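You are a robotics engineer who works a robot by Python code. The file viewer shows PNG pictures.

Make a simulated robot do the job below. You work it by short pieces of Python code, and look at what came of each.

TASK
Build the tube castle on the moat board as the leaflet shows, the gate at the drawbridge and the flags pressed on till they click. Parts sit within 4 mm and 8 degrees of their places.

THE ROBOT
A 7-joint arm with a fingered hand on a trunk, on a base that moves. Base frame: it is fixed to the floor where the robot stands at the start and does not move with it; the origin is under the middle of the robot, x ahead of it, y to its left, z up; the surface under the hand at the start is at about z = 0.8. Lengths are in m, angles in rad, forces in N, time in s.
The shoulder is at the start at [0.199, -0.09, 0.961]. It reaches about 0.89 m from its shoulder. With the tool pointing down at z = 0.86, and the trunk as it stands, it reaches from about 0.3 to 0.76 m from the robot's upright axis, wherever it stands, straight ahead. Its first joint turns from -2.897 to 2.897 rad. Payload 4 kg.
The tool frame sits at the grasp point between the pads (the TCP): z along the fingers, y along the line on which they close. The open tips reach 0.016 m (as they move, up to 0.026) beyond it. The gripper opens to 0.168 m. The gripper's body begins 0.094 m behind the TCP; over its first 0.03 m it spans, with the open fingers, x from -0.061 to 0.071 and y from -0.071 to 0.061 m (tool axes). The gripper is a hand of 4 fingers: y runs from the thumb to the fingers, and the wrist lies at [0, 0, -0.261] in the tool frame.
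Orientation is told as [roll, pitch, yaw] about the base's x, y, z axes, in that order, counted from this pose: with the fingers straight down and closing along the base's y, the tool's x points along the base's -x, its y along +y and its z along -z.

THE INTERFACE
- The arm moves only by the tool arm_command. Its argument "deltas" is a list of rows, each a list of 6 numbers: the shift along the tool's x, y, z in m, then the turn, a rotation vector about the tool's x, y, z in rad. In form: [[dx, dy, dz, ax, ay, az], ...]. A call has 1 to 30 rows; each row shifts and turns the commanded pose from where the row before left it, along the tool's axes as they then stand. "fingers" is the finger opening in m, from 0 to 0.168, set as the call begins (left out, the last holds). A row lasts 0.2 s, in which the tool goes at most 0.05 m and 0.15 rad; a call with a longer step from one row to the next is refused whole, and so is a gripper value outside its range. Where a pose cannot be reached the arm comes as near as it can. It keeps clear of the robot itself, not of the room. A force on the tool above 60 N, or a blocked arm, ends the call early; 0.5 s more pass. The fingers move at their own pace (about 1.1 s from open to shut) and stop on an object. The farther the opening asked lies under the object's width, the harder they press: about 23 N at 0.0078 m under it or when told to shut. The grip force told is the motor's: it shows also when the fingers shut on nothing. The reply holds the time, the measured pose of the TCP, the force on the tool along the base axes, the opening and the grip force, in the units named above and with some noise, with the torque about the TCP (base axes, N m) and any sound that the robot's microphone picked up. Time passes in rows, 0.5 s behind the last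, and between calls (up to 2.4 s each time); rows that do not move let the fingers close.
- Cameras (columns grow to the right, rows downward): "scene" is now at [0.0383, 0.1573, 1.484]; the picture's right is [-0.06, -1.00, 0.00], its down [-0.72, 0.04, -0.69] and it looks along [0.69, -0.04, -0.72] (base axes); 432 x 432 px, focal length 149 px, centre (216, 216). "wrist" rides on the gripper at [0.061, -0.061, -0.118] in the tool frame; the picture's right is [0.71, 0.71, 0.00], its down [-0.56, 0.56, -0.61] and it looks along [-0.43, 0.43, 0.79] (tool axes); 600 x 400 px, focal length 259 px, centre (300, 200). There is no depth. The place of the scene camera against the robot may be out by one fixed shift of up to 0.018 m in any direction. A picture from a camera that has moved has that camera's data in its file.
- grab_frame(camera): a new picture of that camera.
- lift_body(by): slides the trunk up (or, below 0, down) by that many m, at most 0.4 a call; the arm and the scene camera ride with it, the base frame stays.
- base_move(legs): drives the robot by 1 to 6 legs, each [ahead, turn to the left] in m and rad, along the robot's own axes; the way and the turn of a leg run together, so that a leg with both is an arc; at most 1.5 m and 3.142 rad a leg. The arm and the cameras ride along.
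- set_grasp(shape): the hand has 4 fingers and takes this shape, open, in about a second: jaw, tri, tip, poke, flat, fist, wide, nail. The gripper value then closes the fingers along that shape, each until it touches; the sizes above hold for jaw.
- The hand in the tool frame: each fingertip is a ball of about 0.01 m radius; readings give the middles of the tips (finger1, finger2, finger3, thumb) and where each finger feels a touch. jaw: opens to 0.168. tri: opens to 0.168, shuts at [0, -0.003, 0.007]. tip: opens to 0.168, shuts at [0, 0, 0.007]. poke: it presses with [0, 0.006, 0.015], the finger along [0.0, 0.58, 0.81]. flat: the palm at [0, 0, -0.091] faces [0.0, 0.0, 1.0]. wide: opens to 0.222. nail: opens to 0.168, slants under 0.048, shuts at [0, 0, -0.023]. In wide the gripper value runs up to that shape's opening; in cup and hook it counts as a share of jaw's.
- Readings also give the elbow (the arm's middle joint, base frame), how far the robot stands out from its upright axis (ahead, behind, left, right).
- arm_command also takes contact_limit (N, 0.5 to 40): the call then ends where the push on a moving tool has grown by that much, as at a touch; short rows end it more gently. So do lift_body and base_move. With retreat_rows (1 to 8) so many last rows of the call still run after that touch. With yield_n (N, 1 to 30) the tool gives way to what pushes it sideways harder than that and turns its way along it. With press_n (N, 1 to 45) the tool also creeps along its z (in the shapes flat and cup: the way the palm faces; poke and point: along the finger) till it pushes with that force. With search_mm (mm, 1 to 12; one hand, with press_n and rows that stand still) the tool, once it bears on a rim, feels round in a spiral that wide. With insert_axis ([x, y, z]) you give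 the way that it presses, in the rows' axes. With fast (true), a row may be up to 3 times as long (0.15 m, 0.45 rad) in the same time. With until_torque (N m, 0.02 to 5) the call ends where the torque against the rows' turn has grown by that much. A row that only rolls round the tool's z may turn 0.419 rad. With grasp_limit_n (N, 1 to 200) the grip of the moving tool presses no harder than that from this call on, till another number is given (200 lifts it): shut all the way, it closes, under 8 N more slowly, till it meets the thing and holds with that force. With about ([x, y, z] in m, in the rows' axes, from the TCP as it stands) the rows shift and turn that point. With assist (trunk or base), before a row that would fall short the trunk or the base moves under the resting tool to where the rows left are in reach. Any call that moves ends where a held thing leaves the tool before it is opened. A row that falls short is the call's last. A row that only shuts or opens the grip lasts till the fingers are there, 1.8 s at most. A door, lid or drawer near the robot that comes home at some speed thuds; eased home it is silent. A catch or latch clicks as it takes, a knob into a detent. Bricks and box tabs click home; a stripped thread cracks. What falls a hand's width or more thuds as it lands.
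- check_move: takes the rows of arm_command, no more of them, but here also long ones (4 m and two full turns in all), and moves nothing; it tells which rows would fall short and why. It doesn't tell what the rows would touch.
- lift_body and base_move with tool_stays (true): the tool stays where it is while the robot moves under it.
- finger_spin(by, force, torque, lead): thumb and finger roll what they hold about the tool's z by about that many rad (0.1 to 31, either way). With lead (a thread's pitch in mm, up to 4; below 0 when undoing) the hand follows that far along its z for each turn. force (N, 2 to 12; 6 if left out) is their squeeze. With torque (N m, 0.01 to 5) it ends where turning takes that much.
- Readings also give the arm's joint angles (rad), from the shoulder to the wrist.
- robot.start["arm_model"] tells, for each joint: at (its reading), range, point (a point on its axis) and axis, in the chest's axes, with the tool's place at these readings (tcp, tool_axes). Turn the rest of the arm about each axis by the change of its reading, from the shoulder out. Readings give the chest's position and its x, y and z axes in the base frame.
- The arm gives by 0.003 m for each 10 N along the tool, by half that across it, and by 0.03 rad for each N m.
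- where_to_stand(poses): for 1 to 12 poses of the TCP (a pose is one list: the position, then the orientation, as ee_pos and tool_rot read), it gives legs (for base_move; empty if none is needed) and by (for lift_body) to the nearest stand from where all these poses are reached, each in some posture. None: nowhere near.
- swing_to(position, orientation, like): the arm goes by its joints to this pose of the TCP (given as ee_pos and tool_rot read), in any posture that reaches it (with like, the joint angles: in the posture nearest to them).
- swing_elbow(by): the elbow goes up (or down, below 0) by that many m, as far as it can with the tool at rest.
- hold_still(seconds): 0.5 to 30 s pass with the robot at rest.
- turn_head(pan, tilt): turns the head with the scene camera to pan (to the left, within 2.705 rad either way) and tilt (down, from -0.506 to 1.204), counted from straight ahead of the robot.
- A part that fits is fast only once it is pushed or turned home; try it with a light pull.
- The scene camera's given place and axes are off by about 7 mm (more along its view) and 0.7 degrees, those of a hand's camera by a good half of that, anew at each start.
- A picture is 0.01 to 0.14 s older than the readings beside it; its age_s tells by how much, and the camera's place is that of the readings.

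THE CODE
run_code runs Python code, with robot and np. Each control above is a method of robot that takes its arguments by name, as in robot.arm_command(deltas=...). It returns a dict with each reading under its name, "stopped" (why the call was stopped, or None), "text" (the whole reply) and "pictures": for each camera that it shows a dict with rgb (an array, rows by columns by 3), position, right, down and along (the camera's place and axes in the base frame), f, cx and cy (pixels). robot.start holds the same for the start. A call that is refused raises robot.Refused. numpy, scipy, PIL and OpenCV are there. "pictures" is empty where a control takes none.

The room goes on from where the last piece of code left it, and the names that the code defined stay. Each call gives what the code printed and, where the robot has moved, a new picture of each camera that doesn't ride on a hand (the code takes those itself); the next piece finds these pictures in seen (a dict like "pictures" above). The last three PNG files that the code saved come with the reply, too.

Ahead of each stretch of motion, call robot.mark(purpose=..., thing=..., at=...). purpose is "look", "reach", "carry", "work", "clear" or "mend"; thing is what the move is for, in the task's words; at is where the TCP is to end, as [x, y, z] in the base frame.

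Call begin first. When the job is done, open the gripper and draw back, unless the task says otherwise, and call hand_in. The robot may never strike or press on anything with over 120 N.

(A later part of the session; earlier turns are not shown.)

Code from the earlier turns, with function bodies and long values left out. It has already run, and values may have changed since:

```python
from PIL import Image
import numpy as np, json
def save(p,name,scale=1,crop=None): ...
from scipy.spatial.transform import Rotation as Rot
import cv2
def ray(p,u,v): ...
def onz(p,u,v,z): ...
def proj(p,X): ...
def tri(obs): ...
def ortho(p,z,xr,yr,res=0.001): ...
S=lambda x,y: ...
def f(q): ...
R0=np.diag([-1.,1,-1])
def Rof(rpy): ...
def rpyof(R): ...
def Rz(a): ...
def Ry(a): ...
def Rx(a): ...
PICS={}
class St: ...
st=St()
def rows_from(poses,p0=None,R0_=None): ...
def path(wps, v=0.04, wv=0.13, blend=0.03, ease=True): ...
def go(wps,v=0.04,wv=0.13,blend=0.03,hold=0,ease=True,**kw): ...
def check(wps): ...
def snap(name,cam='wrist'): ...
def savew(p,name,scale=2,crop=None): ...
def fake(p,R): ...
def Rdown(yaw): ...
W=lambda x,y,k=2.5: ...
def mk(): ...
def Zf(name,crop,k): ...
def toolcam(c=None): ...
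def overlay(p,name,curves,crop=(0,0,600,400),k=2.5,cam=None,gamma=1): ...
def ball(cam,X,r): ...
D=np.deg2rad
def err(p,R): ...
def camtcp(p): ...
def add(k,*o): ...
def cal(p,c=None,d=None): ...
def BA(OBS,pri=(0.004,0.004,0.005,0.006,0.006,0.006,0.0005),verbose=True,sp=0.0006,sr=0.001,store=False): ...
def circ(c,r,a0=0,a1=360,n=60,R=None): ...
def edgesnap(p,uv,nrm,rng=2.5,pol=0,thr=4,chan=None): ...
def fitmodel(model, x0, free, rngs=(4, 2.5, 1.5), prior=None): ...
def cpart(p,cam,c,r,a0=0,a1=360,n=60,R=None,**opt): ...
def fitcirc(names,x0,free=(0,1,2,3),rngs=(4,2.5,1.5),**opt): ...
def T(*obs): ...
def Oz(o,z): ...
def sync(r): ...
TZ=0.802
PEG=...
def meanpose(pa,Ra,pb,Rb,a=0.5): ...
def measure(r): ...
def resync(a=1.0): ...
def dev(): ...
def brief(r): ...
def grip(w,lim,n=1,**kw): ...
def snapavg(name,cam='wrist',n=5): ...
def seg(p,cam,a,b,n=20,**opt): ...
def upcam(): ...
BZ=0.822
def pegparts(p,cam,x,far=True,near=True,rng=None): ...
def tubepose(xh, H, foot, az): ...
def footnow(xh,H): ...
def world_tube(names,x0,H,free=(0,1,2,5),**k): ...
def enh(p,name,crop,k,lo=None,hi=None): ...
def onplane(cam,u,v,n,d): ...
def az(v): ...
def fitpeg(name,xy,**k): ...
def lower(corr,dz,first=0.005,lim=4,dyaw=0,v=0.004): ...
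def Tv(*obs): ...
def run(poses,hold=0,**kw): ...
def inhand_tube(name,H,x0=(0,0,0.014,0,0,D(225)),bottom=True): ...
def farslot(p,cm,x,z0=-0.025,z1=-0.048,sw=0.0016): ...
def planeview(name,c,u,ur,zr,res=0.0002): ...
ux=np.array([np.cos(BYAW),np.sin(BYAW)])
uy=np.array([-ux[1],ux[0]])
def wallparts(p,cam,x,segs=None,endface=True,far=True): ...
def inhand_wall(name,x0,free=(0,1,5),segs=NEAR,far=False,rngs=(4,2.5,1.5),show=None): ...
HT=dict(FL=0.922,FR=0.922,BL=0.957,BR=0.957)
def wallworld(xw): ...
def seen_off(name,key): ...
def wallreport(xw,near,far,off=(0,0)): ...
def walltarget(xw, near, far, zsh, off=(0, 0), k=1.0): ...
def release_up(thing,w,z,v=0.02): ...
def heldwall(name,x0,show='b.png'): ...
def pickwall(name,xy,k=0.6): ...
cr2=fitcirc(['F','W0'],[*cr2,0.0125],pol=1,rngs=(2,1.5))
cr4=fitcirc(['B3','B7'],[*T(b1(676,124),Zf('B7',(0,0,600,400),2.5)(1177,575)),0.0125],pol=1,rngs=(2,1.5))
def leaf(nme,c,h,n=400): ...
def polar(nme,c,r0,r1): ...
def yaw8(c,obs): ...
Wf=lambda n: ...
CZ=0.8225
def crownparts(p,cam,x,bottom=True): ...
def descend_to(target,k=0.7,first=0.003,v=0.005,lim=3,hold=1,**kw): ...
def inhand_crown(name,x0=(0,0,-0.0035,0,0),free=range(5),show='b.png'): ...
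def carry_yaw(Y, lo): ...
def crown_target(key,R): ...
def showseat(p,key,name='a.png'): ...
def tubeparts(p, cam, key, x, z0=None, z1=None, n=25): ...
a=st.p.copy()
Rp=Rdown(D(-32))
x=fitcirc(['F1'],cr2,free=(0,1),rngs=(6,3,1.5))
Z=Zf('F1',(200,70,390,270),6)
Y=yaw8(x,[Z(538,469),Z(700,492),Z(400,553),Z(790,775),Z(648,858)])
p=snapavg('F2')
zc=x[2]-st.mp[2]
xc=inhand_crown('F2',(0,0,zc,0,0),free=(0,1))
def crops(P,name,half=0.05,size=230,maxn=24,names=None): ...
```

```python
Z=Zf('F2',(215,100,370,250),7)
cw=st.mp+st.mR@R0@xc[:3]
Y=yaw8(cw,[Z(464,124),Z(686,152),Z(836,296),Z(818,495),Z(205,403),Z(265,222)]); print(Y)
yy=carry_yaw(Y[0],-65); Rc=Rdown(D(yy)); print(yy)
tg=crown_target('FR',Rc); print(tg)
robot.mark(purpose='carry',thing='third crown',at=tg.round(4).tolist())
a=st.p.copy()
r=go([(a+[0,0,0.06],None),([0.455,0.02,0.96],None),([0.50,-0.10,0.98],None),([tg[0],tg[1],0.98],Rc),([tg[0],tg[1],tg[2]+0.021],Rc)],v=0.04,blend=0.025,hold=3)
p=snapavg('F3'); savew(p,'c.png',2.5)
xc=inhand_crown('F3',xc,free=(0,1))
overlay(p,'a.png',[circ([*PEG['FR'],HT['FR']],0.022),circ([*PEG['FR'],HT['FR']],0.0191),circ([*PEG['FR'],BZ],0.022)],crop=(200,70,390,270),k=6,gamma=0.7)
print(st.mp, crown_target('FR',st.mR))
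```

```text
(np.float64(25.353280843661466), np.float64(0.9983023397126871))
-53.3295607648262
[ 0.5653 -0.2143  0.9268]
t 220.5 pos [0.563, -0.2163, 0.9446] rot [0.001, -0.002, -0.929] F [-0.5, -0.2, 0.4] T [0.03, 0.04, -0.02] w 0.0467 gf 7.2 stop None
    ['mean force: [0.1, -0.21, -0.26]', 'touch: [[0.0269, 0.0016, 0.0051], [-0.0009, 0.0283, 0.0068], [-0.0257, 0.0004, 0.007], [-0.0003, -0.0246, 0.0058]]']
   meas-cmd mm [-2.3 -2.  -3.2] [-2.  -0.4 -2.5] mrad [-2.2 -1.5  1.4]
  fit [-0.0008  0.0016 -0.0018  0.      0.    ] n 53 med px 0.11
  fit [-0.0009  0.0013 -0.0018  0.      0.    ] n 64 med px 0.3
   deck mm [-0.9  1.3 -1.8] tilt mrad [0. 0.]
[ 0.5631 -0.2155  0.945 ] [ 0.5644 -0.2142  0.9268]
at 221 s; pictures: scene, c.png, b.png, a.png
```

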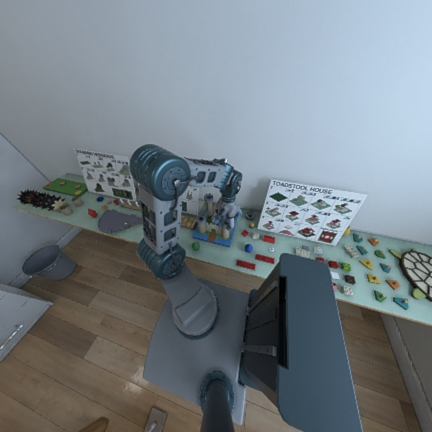

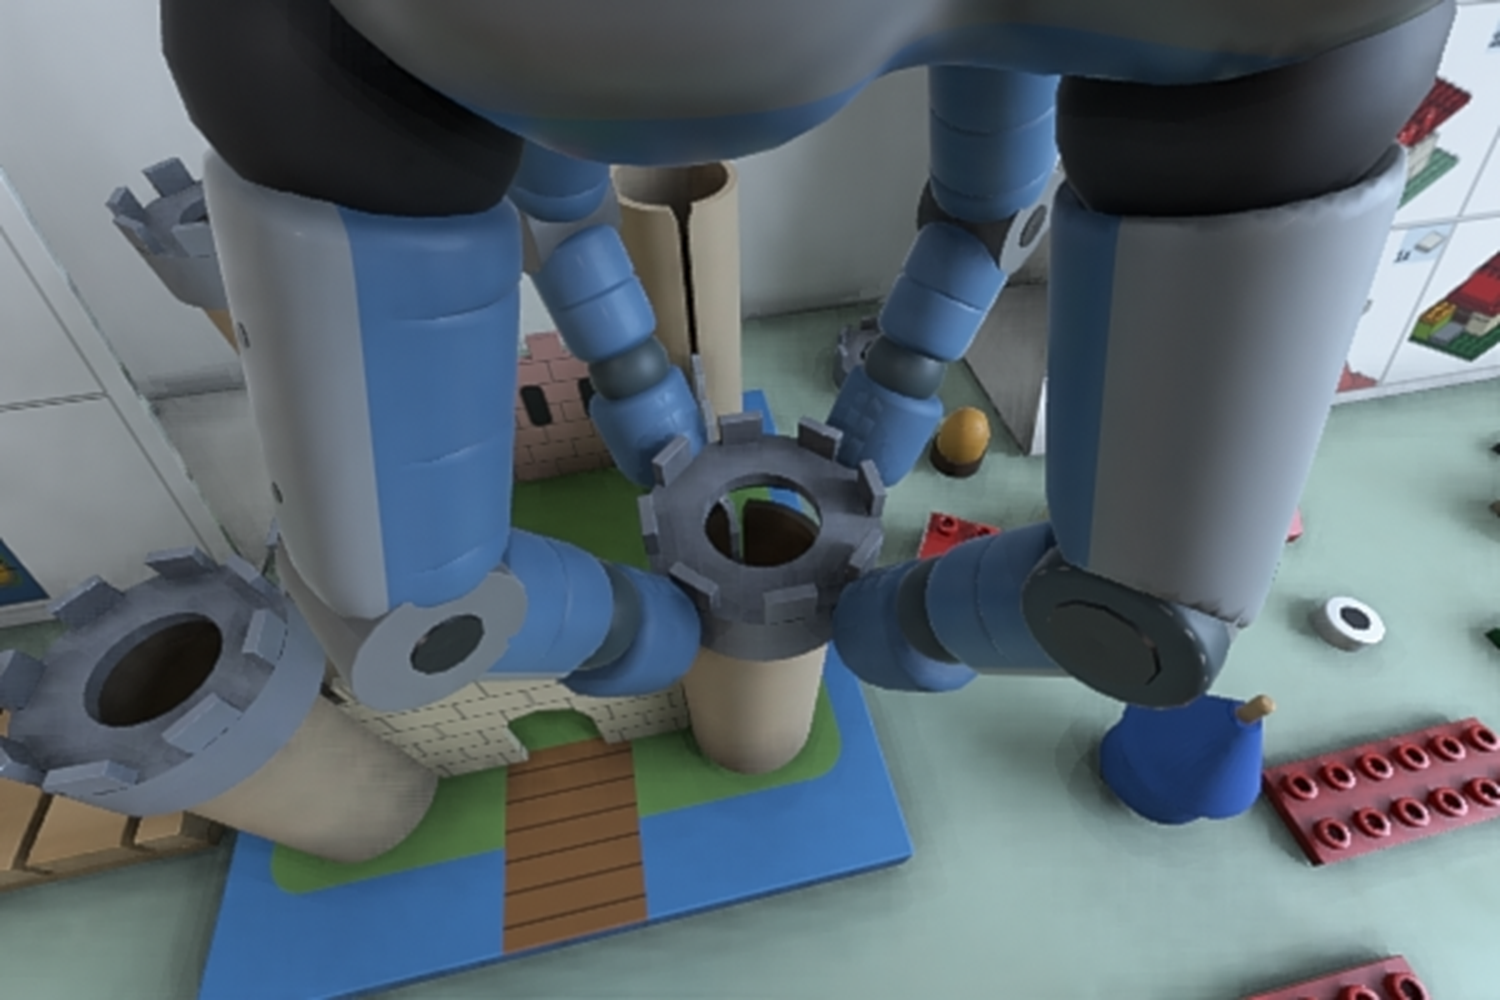

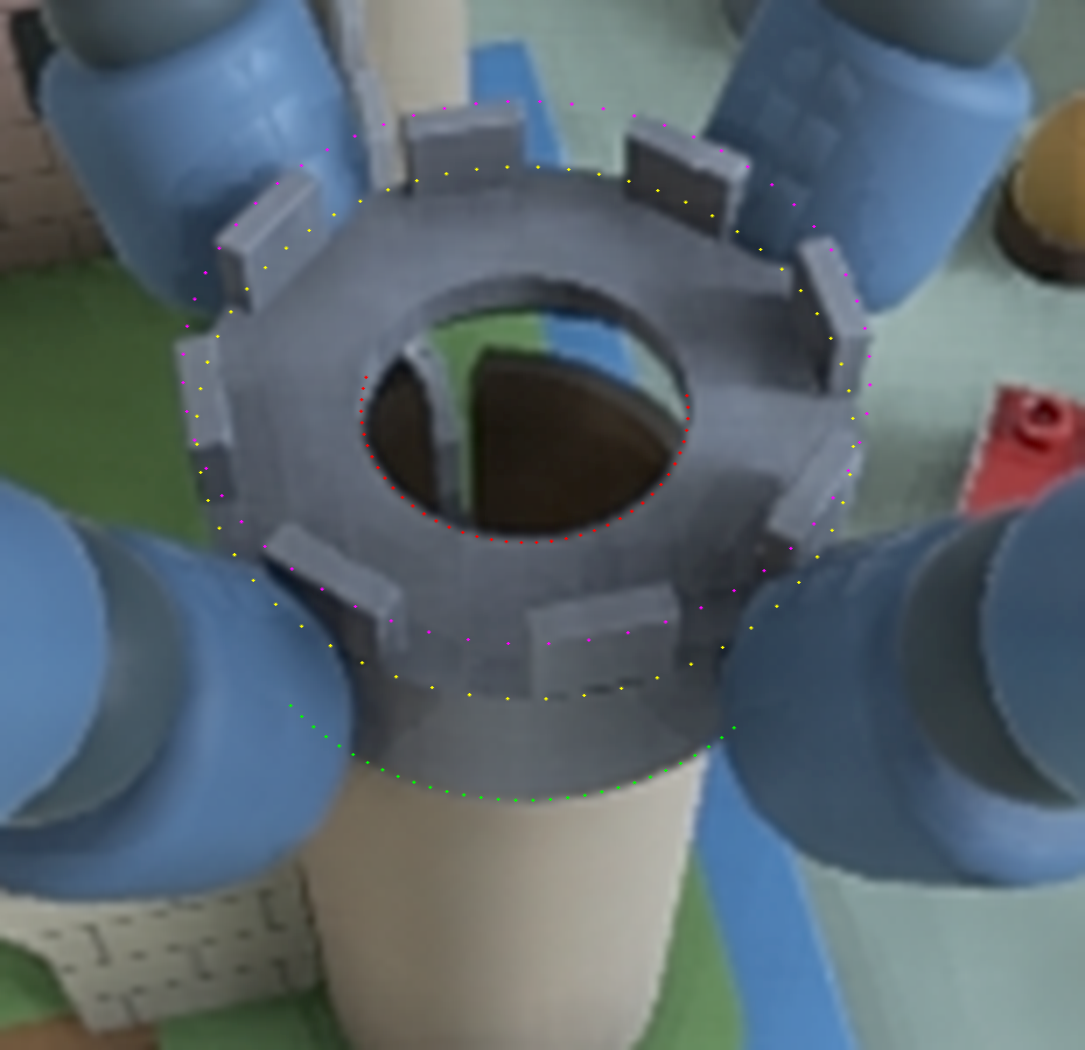

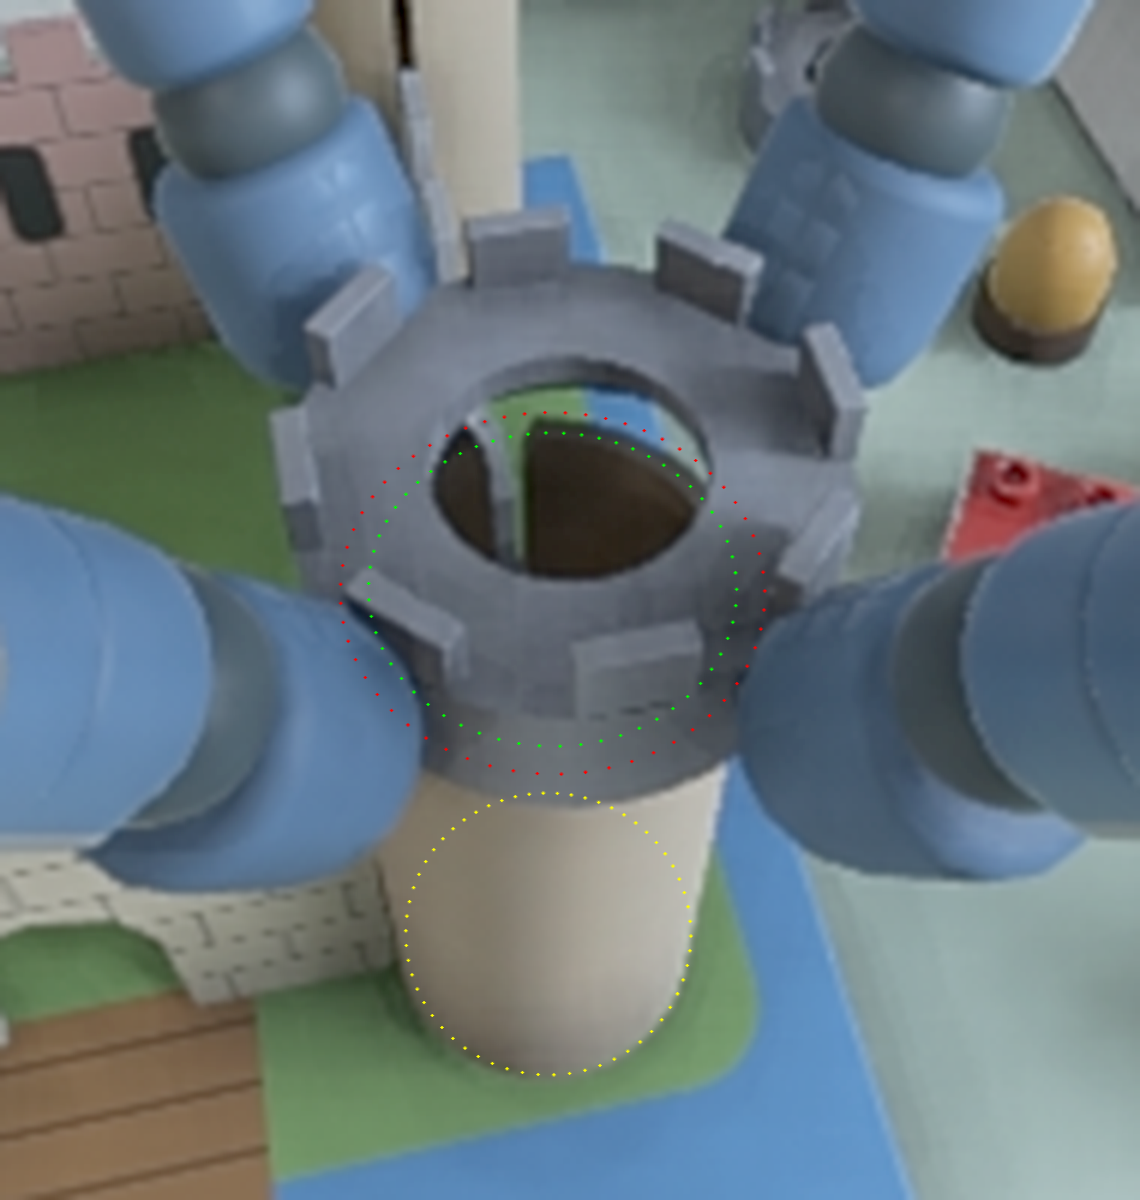

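```python
robot.mark(purpose='work',thing='third crown',at=tg.round(4).tolist())
r=run([(st.p+[0.0002,0.0014,0],st.R)],hold=0)
r=run([],hold=10,press_n=5)
p=snapavg('F4'); showseat(p,'FR'); print(st.mp-crown_target('FR',st.mR))
```

```text
t 221.2 pos [0.5641, -0.2132, 0.9451] rot [0.001, -0.002, -0.929] F [0.0, -0.8, 0.0] T [0.02, 0.0, 0.0] w 0.0472 gf 7.6 stop None
    ['touch: [[0.0263, 0.0005, 0.0048], [-0.0011, 0.0281, 0.0074], [-0.0257, -0.0001, 0.0058], [0.0002, -0.0252, 0.0062]]']
   meas-cmd mm [-1.4 -0.3 -2.7] [-1.7 -0.  -2.6] mrad [-1.5 -2.1  1.5]
t 223.7 pos [0.5644, -0.2142, 0.9385] rot [0.002, -0.001, -0.929] F [-1.1, 0.3, 4.9] T [0.09, 0.06, 0.02] w 0.0473 gf 8.2 stop None
    ['mean force: [-0.02, 0.04, 2.42]', 'touch: [[0.0267, 0.0011, 0.0066], [-0.0011, 0.0279, 0.0072], [-0.0275, 0.0, 0.0047], [-0.0005, -0.0262, 0.0063]]']
   meas-cmd mm [-1.1 -1.3 -0.5] [-0.   0.7  0.5] mrad [ 0.1 -1.9  1.7]
[0.0005 0.001  0.0121]
at 224 s; pictures: scene, a.png
```

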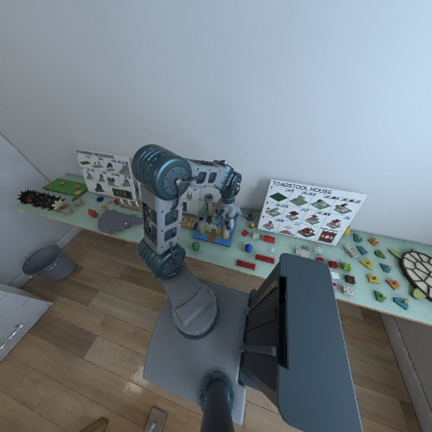

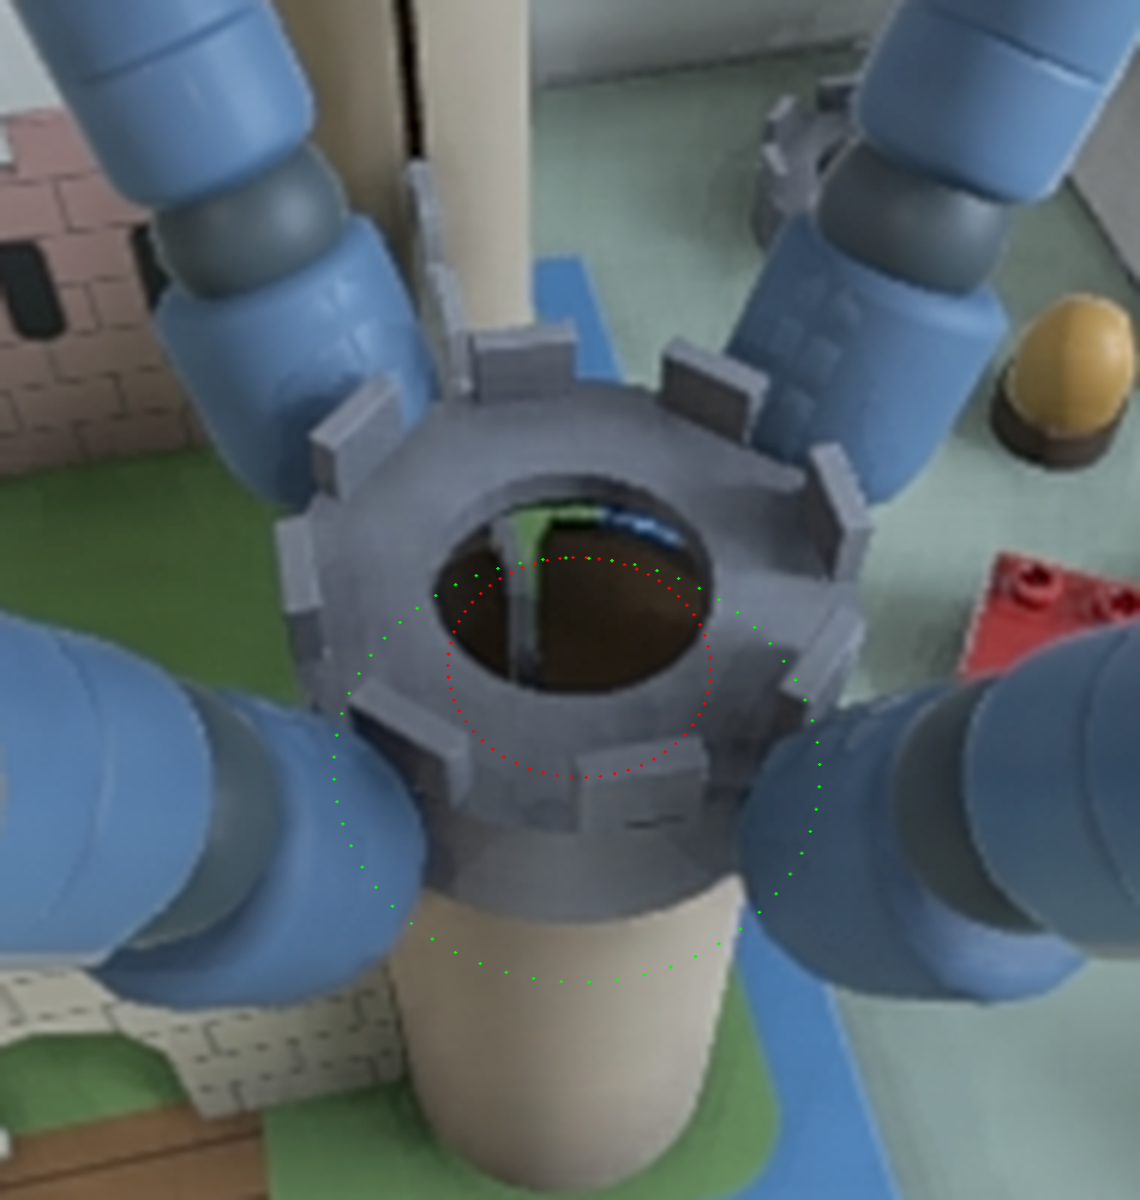

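```python
a=st.p.copy()
r=run([(a+[-0.0002,0.0002,0.003],st.R),(a+[-0.0011,0.0008,0.003],st.R)],hold=0)
r=run([],hold=9,press_n=5)
p=snapavg('F5'); showseat(p,'FR'); print(st.mp-crown_target('FR',st.mR))
```

```text
t 224.6 pos [0.5634, -0.2135, 0.9415] rot [0.001, -0.002, -0.929] F [-1.0, 0.3, 0.5] T [0.02, -0.01, 0.04] w 0.0467 gf 7.7 stop None
    ['touch: [[0.0276, 0.0009, 0.006], [-0.0007, 0.0283, 0.0074], [-0.0261, 0.0003, 0.0059], [0.0, -0.025, 0.0074]]']
   meas-cmd mm [-1.  -1.4 -0.5] [-0.6 -0.4 -1.6] mrad [-2.  -1.5  2.3]
t 226.9 pos [0.5635, -0.2121, 0.9274] rot [0.001, -0.004, -0.929] F [0.1, -0.2, 4.4] T [-0.01, 0.0, 0.0] w 0.0473 gf 7.8 stop None
    ['mean force: [-0.03, -0.15, 0.69]', 'touch: [[0.0269, 0.0009, 0.0063], [-0.0009, 0.0282, 0.0071], [-0.026, -0.0007, 0.006], [0.0001, -0.0263, 0.0077]]']
   meas-cmd mm [-0.9 -0.   0.3] [-1.5  0.  -0.3] mrad [-2.5 -2.6  2. ]
[-0.0012  0.0021  0.0003]
at 227 s; pictures: scene, a.png
```

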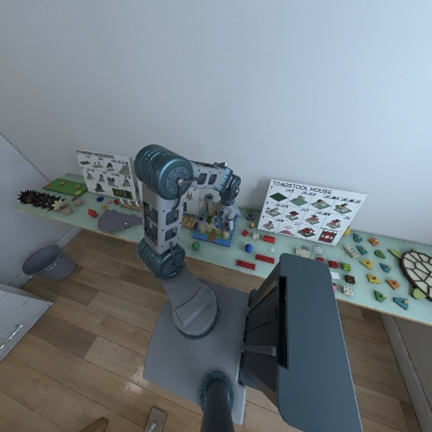

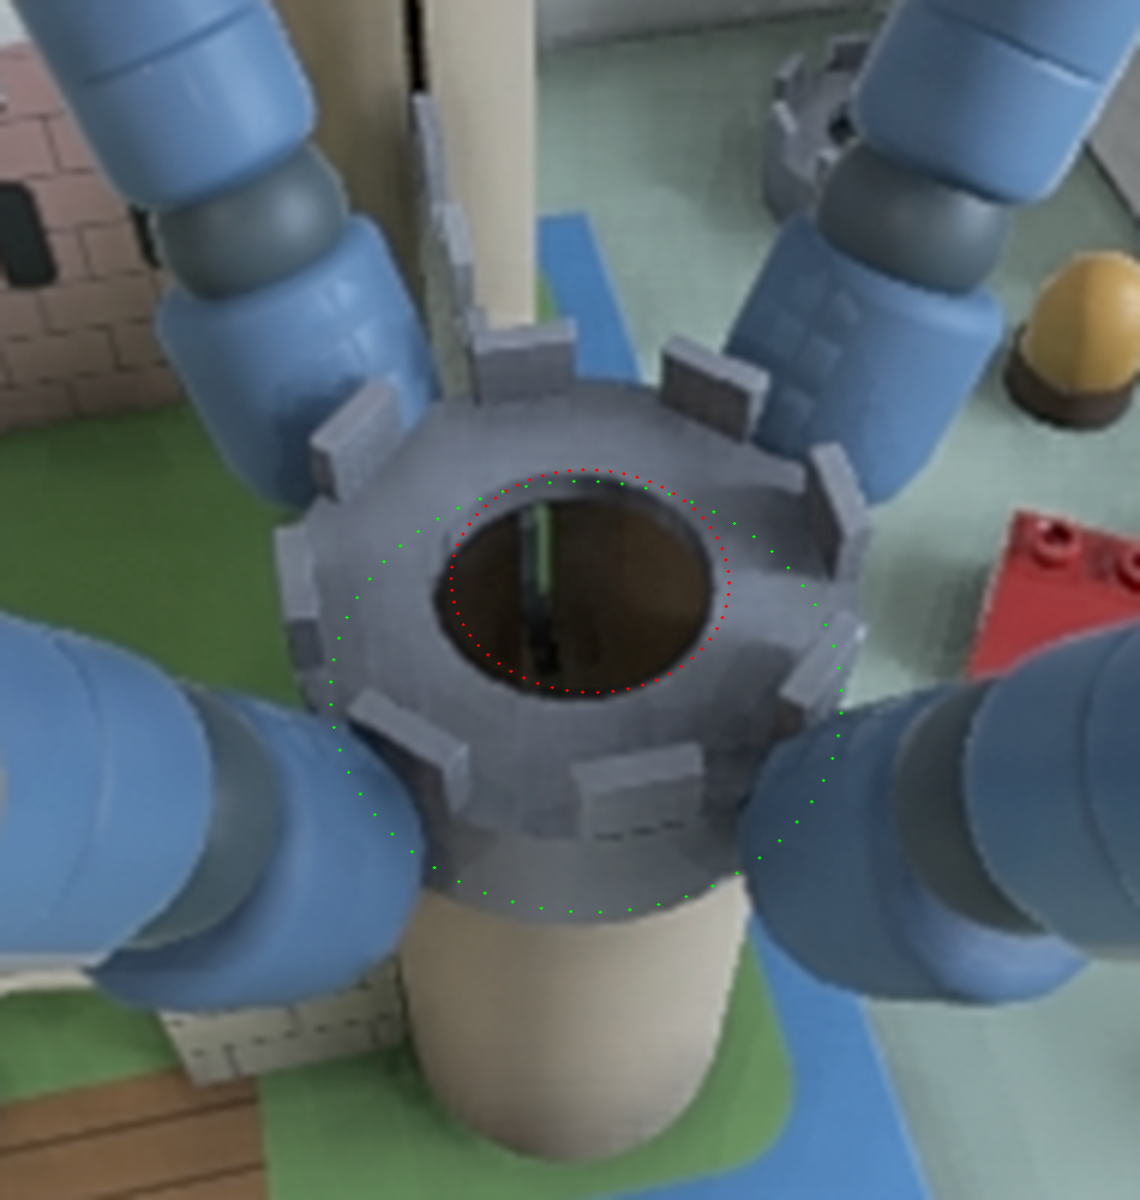

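```python
def handpts(p,R,w):
    # spheres (centre, radius) that wrap the hand, in the base frame
    tip=w/2+0.01; kn=np.interp(w,[0.0,0.042,0.066,0.09],[0.047,0.062,0.069,0.076]); S=[]
    for u in([1,0],[0,1],[-1,0],[0,-1]):
        u=np.array(u,float)
        for t in np.linspace(0,1,8): S.append([*(u*(tip+(kn-tip)*t)),0.007-0.057*t,0.0115+0.0045*t])
        for t in np.linspace(0,1,8): S.append([*(u*(kn+(0.042-kn)*t)),-0.05-0.06*t,0.016+0.003*t])
    for z in np.arange(-0.11,-0.30,-0.015):
        for a in np.arange(0,360,20): S.append([0.046*np.cos(D(a)),0.046*np.sin(D(a)),z,0.016])
    for rr in(0.07,0.085,0.10):
        for z in(-0.125,-0.145):
            for l in(-0.015,0.015): S.append([(rr+l)*0.707,(-rr+l)*0.707,z,0.02])
    S=np.array(S); return np.asarray(p)+S[:,:3]@R.T,S[:,3]
def dseg(P,a,b):
    a=np.asarray(a,float);b=np.asarray(b,float); t=np.clip((P-a)@(b-a)/((b-a)@(b-a)),0,1); return np.linalg.norm(P-a-t[:,None]*(b-a),axis=1)
def dquad(P,a,e1,e2):
    a,e1,e2=[np.asarray(v,float) for v in(a,e1,e2)]
    s=np.clip((P-a)@e1/(e1@e1),0,1); t=np.clip((P-a)@e2/(e2@e2),0,1); return np.linalg.norm(P-a-s[:,None]*e1-t[:,None]*e2,axis=1)
ux3=np.r_[ux[:2],0]; uy3=np.r_[uy[:2],0]
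LF=np.array([0.690,-0.3835,TZ]); LT=LF+ux3*0.07+[0,0,0.288]; LR=LF+ux3*0.135
def clear(p,R,w,tops=None):
    P,r_=handpts(p,R,w); o={}
    o['wall']=((0.811-0.068*P[:,1]-P[:,0])*0.998-r_).min()
    o['lf']=(dquad(P,LF,LT-LF,-uy3*0.42)-r_).min(); o['lr']=(dquad(P,LR,LT-LR,-uy3*0.42)-r_).min()
    for k in('BR','BL'): o[k]=(dseg(P,[*PEG[k],BZ],[*PEG[k],(tops or {}).get(k,0.945)])-0.026-r_).min()
    o['table']=(P[:,2]-r_-TZ).min()
    return {k:round(float(v)*1000,1) for k,v in o.items()}
def Rlean(yaw,tilt,azim): return Rot.from_rotvec(D(tilt)*np.array([-np.sin(D(azim)),np.cos(D(azim)),0])).as_matrix()@Rdown(D(yaw))
print(cr4)
for yaw in(-46,-41,-36):
  for tl,aa in((0,0),(4,110),(6,115),(8,115)):
    print(yaw,tl,aa,clear([cr4[0]-0.0015,cr4[1]+0.002,0.8245],Rlean(yaw,tl,aa),0.062))
L=[np.linspace(LF,LT,40),np.linspace(LR,LT,40),np.linspace(LF,LR,30),np.array([[0.811-0.068*y,y,TZ] for y in np.linspace(-0.45,0,60)]),circ(cr4[:3],0.026)]
overlay(PICS['E3'],'a.png',L,crop=(0,100,150,300),k=6); overlay(PICS['F3'],'b.png',L,crop=(100,180,300,360),k=6)
print(list(PICS))
```

```text
[ 0.7609 -0.3148  0.8203  0.0128]
-46 0 0 {'wall': 4.8, 'lf': 4.3, 'lr': -2.4, 'BR': 20.7, 'BL': 155.1, 'table': 4.0}
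-46 4 110 {'wall': 5.8, 'lf': 9.7, 'lr': 1.1, 'BR': 17.4, 'BL': 151.8, 'table': 1.4}
-46 6 115 {'wall': 6.7, 'lf': 11.2, 'lr': 2.8, 'BR': 15.9, 'BL': 150.5, 'table': -0.0}
-46 8 115 {'wall': 7.3, 'lf': 12.8, 'lr': 4.7, 'BR': 14.5, 'BL': 148.0, 'table': -1.3}
-41 0 0 {'wall': 8.7, 'lf': 3.6, 'lr': 1.9, 'BR': 24.2, 'BL': 158.9, 'table': 4.0}
-41 4 110 {'wall': 9.7, 'lf': 6.2, 'lr': 5.3, 'BR': 20.9, 'BL': 155.7, 'table': 1.5}
-41 6 115 {'wall': 10.7, 'lf': 7.5, 'lr': 6.9, 'BR': 19.5, 'BL': 153.0, 'table': 0.1}
-41 8 115 {'wall': 11.3, 'lf': 9.0, 'lr': 8.8, 'BR': 18.2, 'BL': 147.7, 'table': -1.1}
-36 0 0 {'wall': 4.7, 'lf': 2.6, 'lr': 4.3, 'BR': 28.4, 'BL': 163.2, 'table': 4.0}
-36 4 110 {'wall': 5.7, 'lf': 4.4, 'lr': 10.4, 'BR': 25.2, 'BL': 157.4, 'table': 1.6}
-36 6 115 {'wall': 6.7, 'lf': 5.2, 'lr': 11.9, 'BR': 23.8, 'BL': 152.6, 'table': 0.3}
-36 8 115 {'wall': 7.4, 'lf': 6.4, 'lr': 13.7, 'BR': 19.9, 'BL': 147.4, 'table': -0.9}
['L1', 'S2', 'A', 'B', 'S3', 'W0', 'B2', 'tmp', 'B3', 'C', 'S4', 'S5', 'D', 'S6', 'D2', 'E', 'E2', 'F', 'G', 'H', 'I', 'J', 'K', 'S7', 'L', 'M', 'N', 'O', 'P', 'Q', 'R', 'T', 'U', 'V', 'S8', 'W', 'X', 'Y', 'Z', 'A1', 'A2', 'A3', 'A4', 'A5', 'A6', 'A7', 'A8', 'A9', 'B1', 'B3_', 'B4', 'B5', 'B6', 'B6b', 'B7', 'B8', 'B9', 'C1', 'C1b', 'C2', 'C3', 'C4', 'C5', 'C6', 'C6b', 'C7', 'C8', 'C9', 'D1', 'D2_', 'D3', 'D4', 'D5', 'D6', 'D7', 'D8', 'D9', 'E1', 'E3', 'E4', 'E5', 'E6', 'E7', 'E8', 'F1', 'F2', 'F3', 'F4', 'F5']
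at 227 s; pictures: a.png, b.png
```

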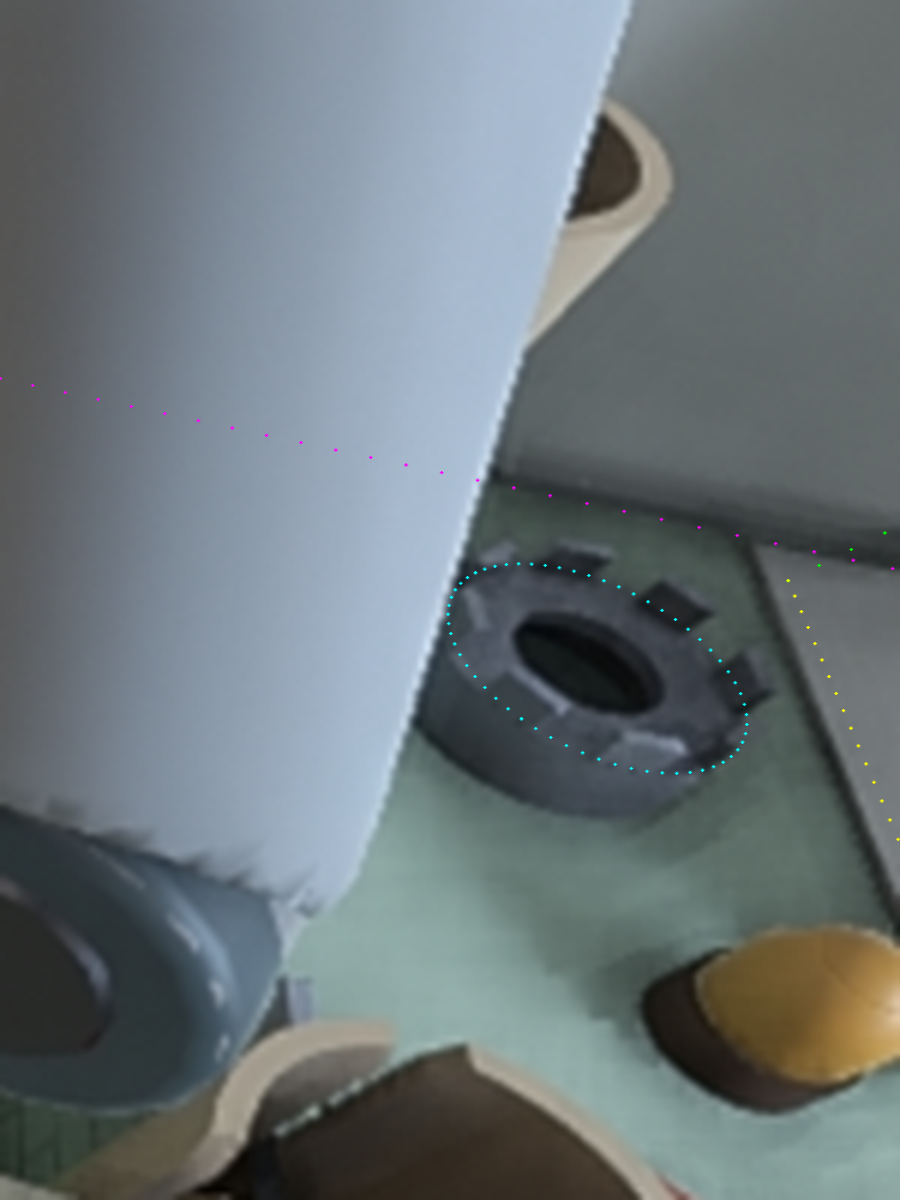

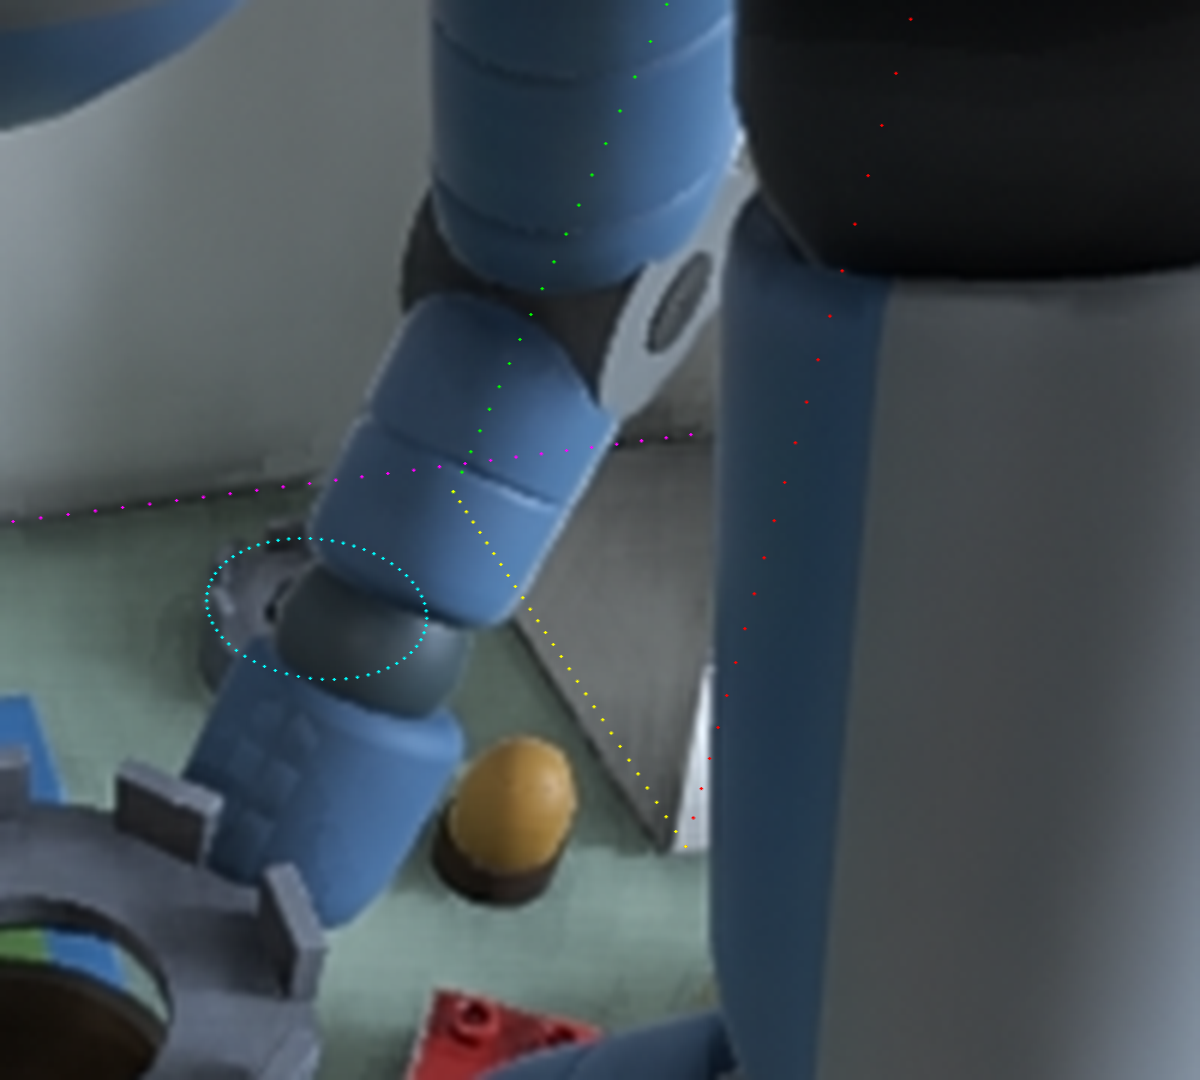

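```python
Z=Zf('F3',(100,180,300,360),6); Z2=Zf('E3',(0,100,150,300),6)
print(Oz(Z(670,852),TZ),Oz(Z(512,620),TZ+0.002),Oz(Z2(750,545),TZ+0.002),Oz(Z2(895,905),TZ+0.002))
LF=np.array([0.689,-0.380,TZ]); LT=LF+ux3*0.07+[0,0,0.288]; LR=LF+ux3*0.14
L=[np.linspace(LF,LT,40),np.linspace(LR,LT,40),np.linspace(LF,LR,30),np.array([[0.811-0.068*y,y,TZ] for y in np.linspace(-0.45,0,60)]),circ(cr4[:3],0.026)]
overlay(PICS['D5'],'a.png',L,crop=(0,120,150,320),k=6,gamma=0.7)
crops([0.78,-0.38,0.88],'b.png',half=0.14,size=260,maxn=18)
```

```text
[ 0.6889 -0.3794  0.802 ] [ 0.7679 -0.3701  0.804 ] [ 0.8311 -0.3663  0.804 ] [ 0.7356 -0.3724  0.804 ]
at 227 s; pictures: a.png, b.png
```

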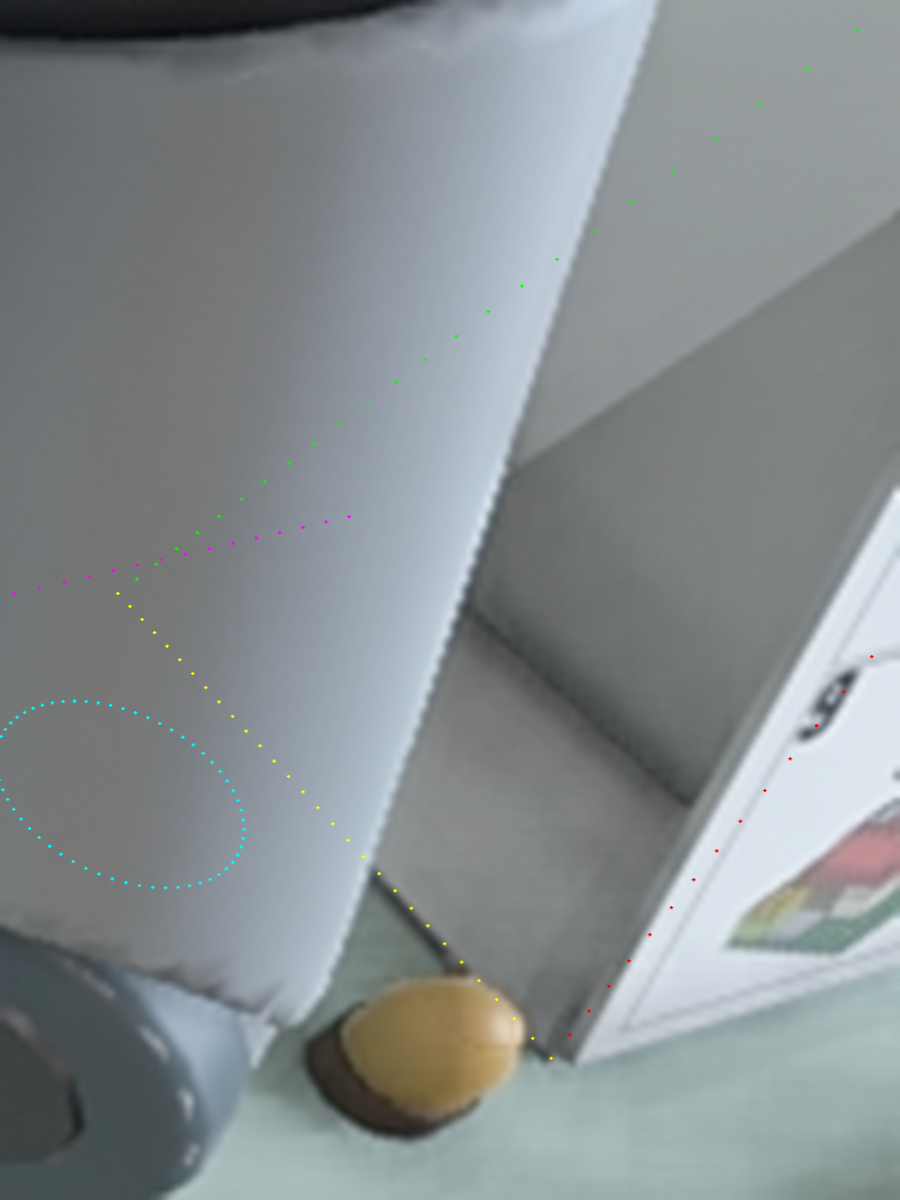

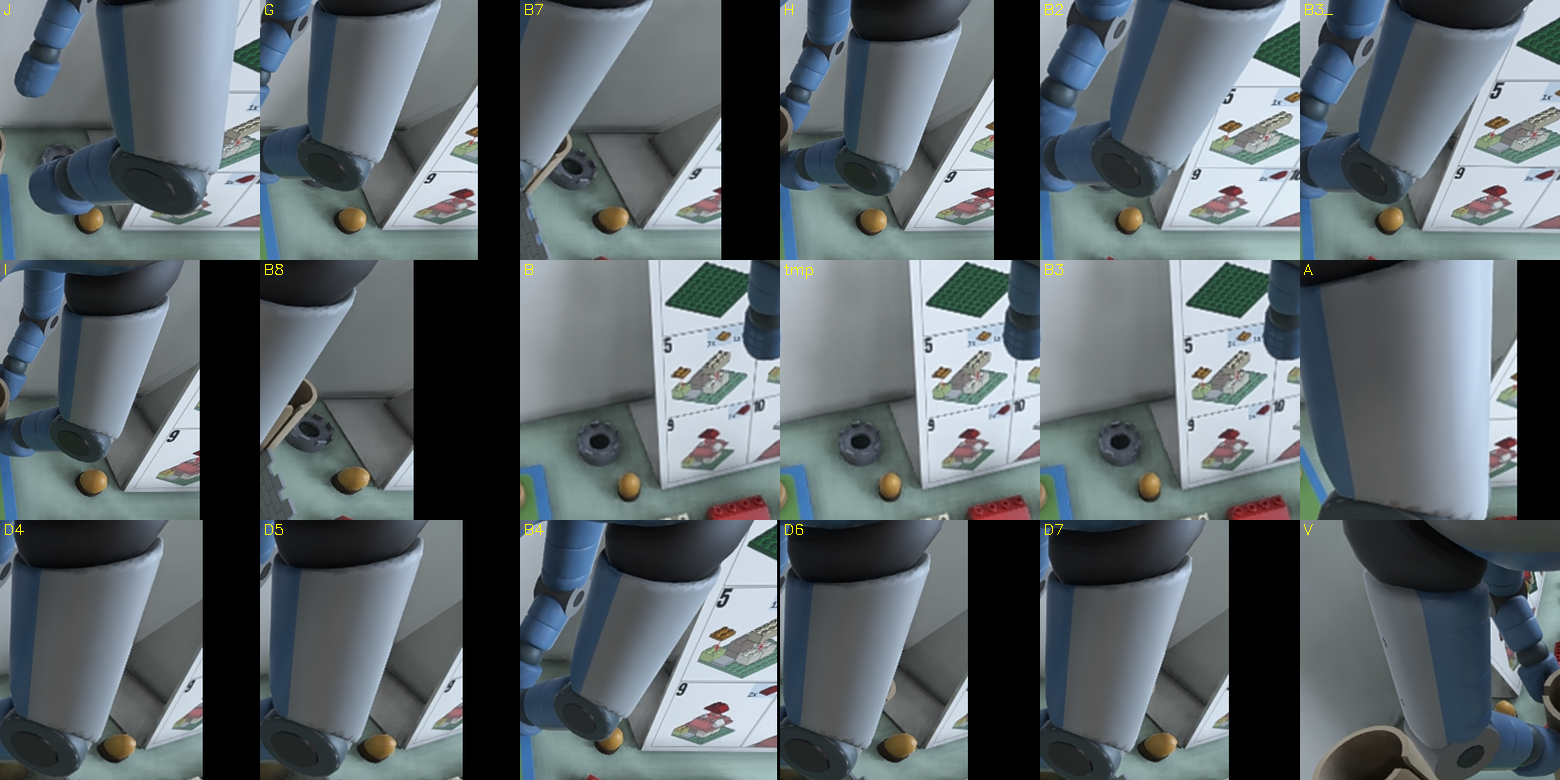

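```python
Z=Zf('D5',(0,120,150,320),6); dd=LF@uy3
for q in((575,1060),(700,825),(895,490),(555,1050),(690,800),(895,455)):
    o=Z(*q); P_=onplane(cal(PICS['D5']),o[1],o[2],uy3,dd); print(P_, round((P_-LF)@ux3,4), round(P_[2]-TZ,4))
for nm,f in(('B','a.png'),('B4','b.png')):
    overlay(PICS[nm],f,[np.linspace(LF,LT,40),np.linspace(LF,LF+ux3*0.10+[0,0,0.28],40)],k=2.5)
```

```text
[ 0.6865 -0.3802  0.8061] -0.0025 0.0041
[ 0.7083 -0.3786  0.8627] 0.0194 0.0607
[ 0.7314 -0.377   0.9282] 0.0425 0.1262
[ 0.6899 -0.3799  0.8041] 0.0009 0.0021
[ 0.7126 -0.3783  0.865 ] 0.0237 0.063
[ 0.7354 -0.3767  0.9325] 0.0465 0.1305
at 227 s; pictures: a.png, b.png
```

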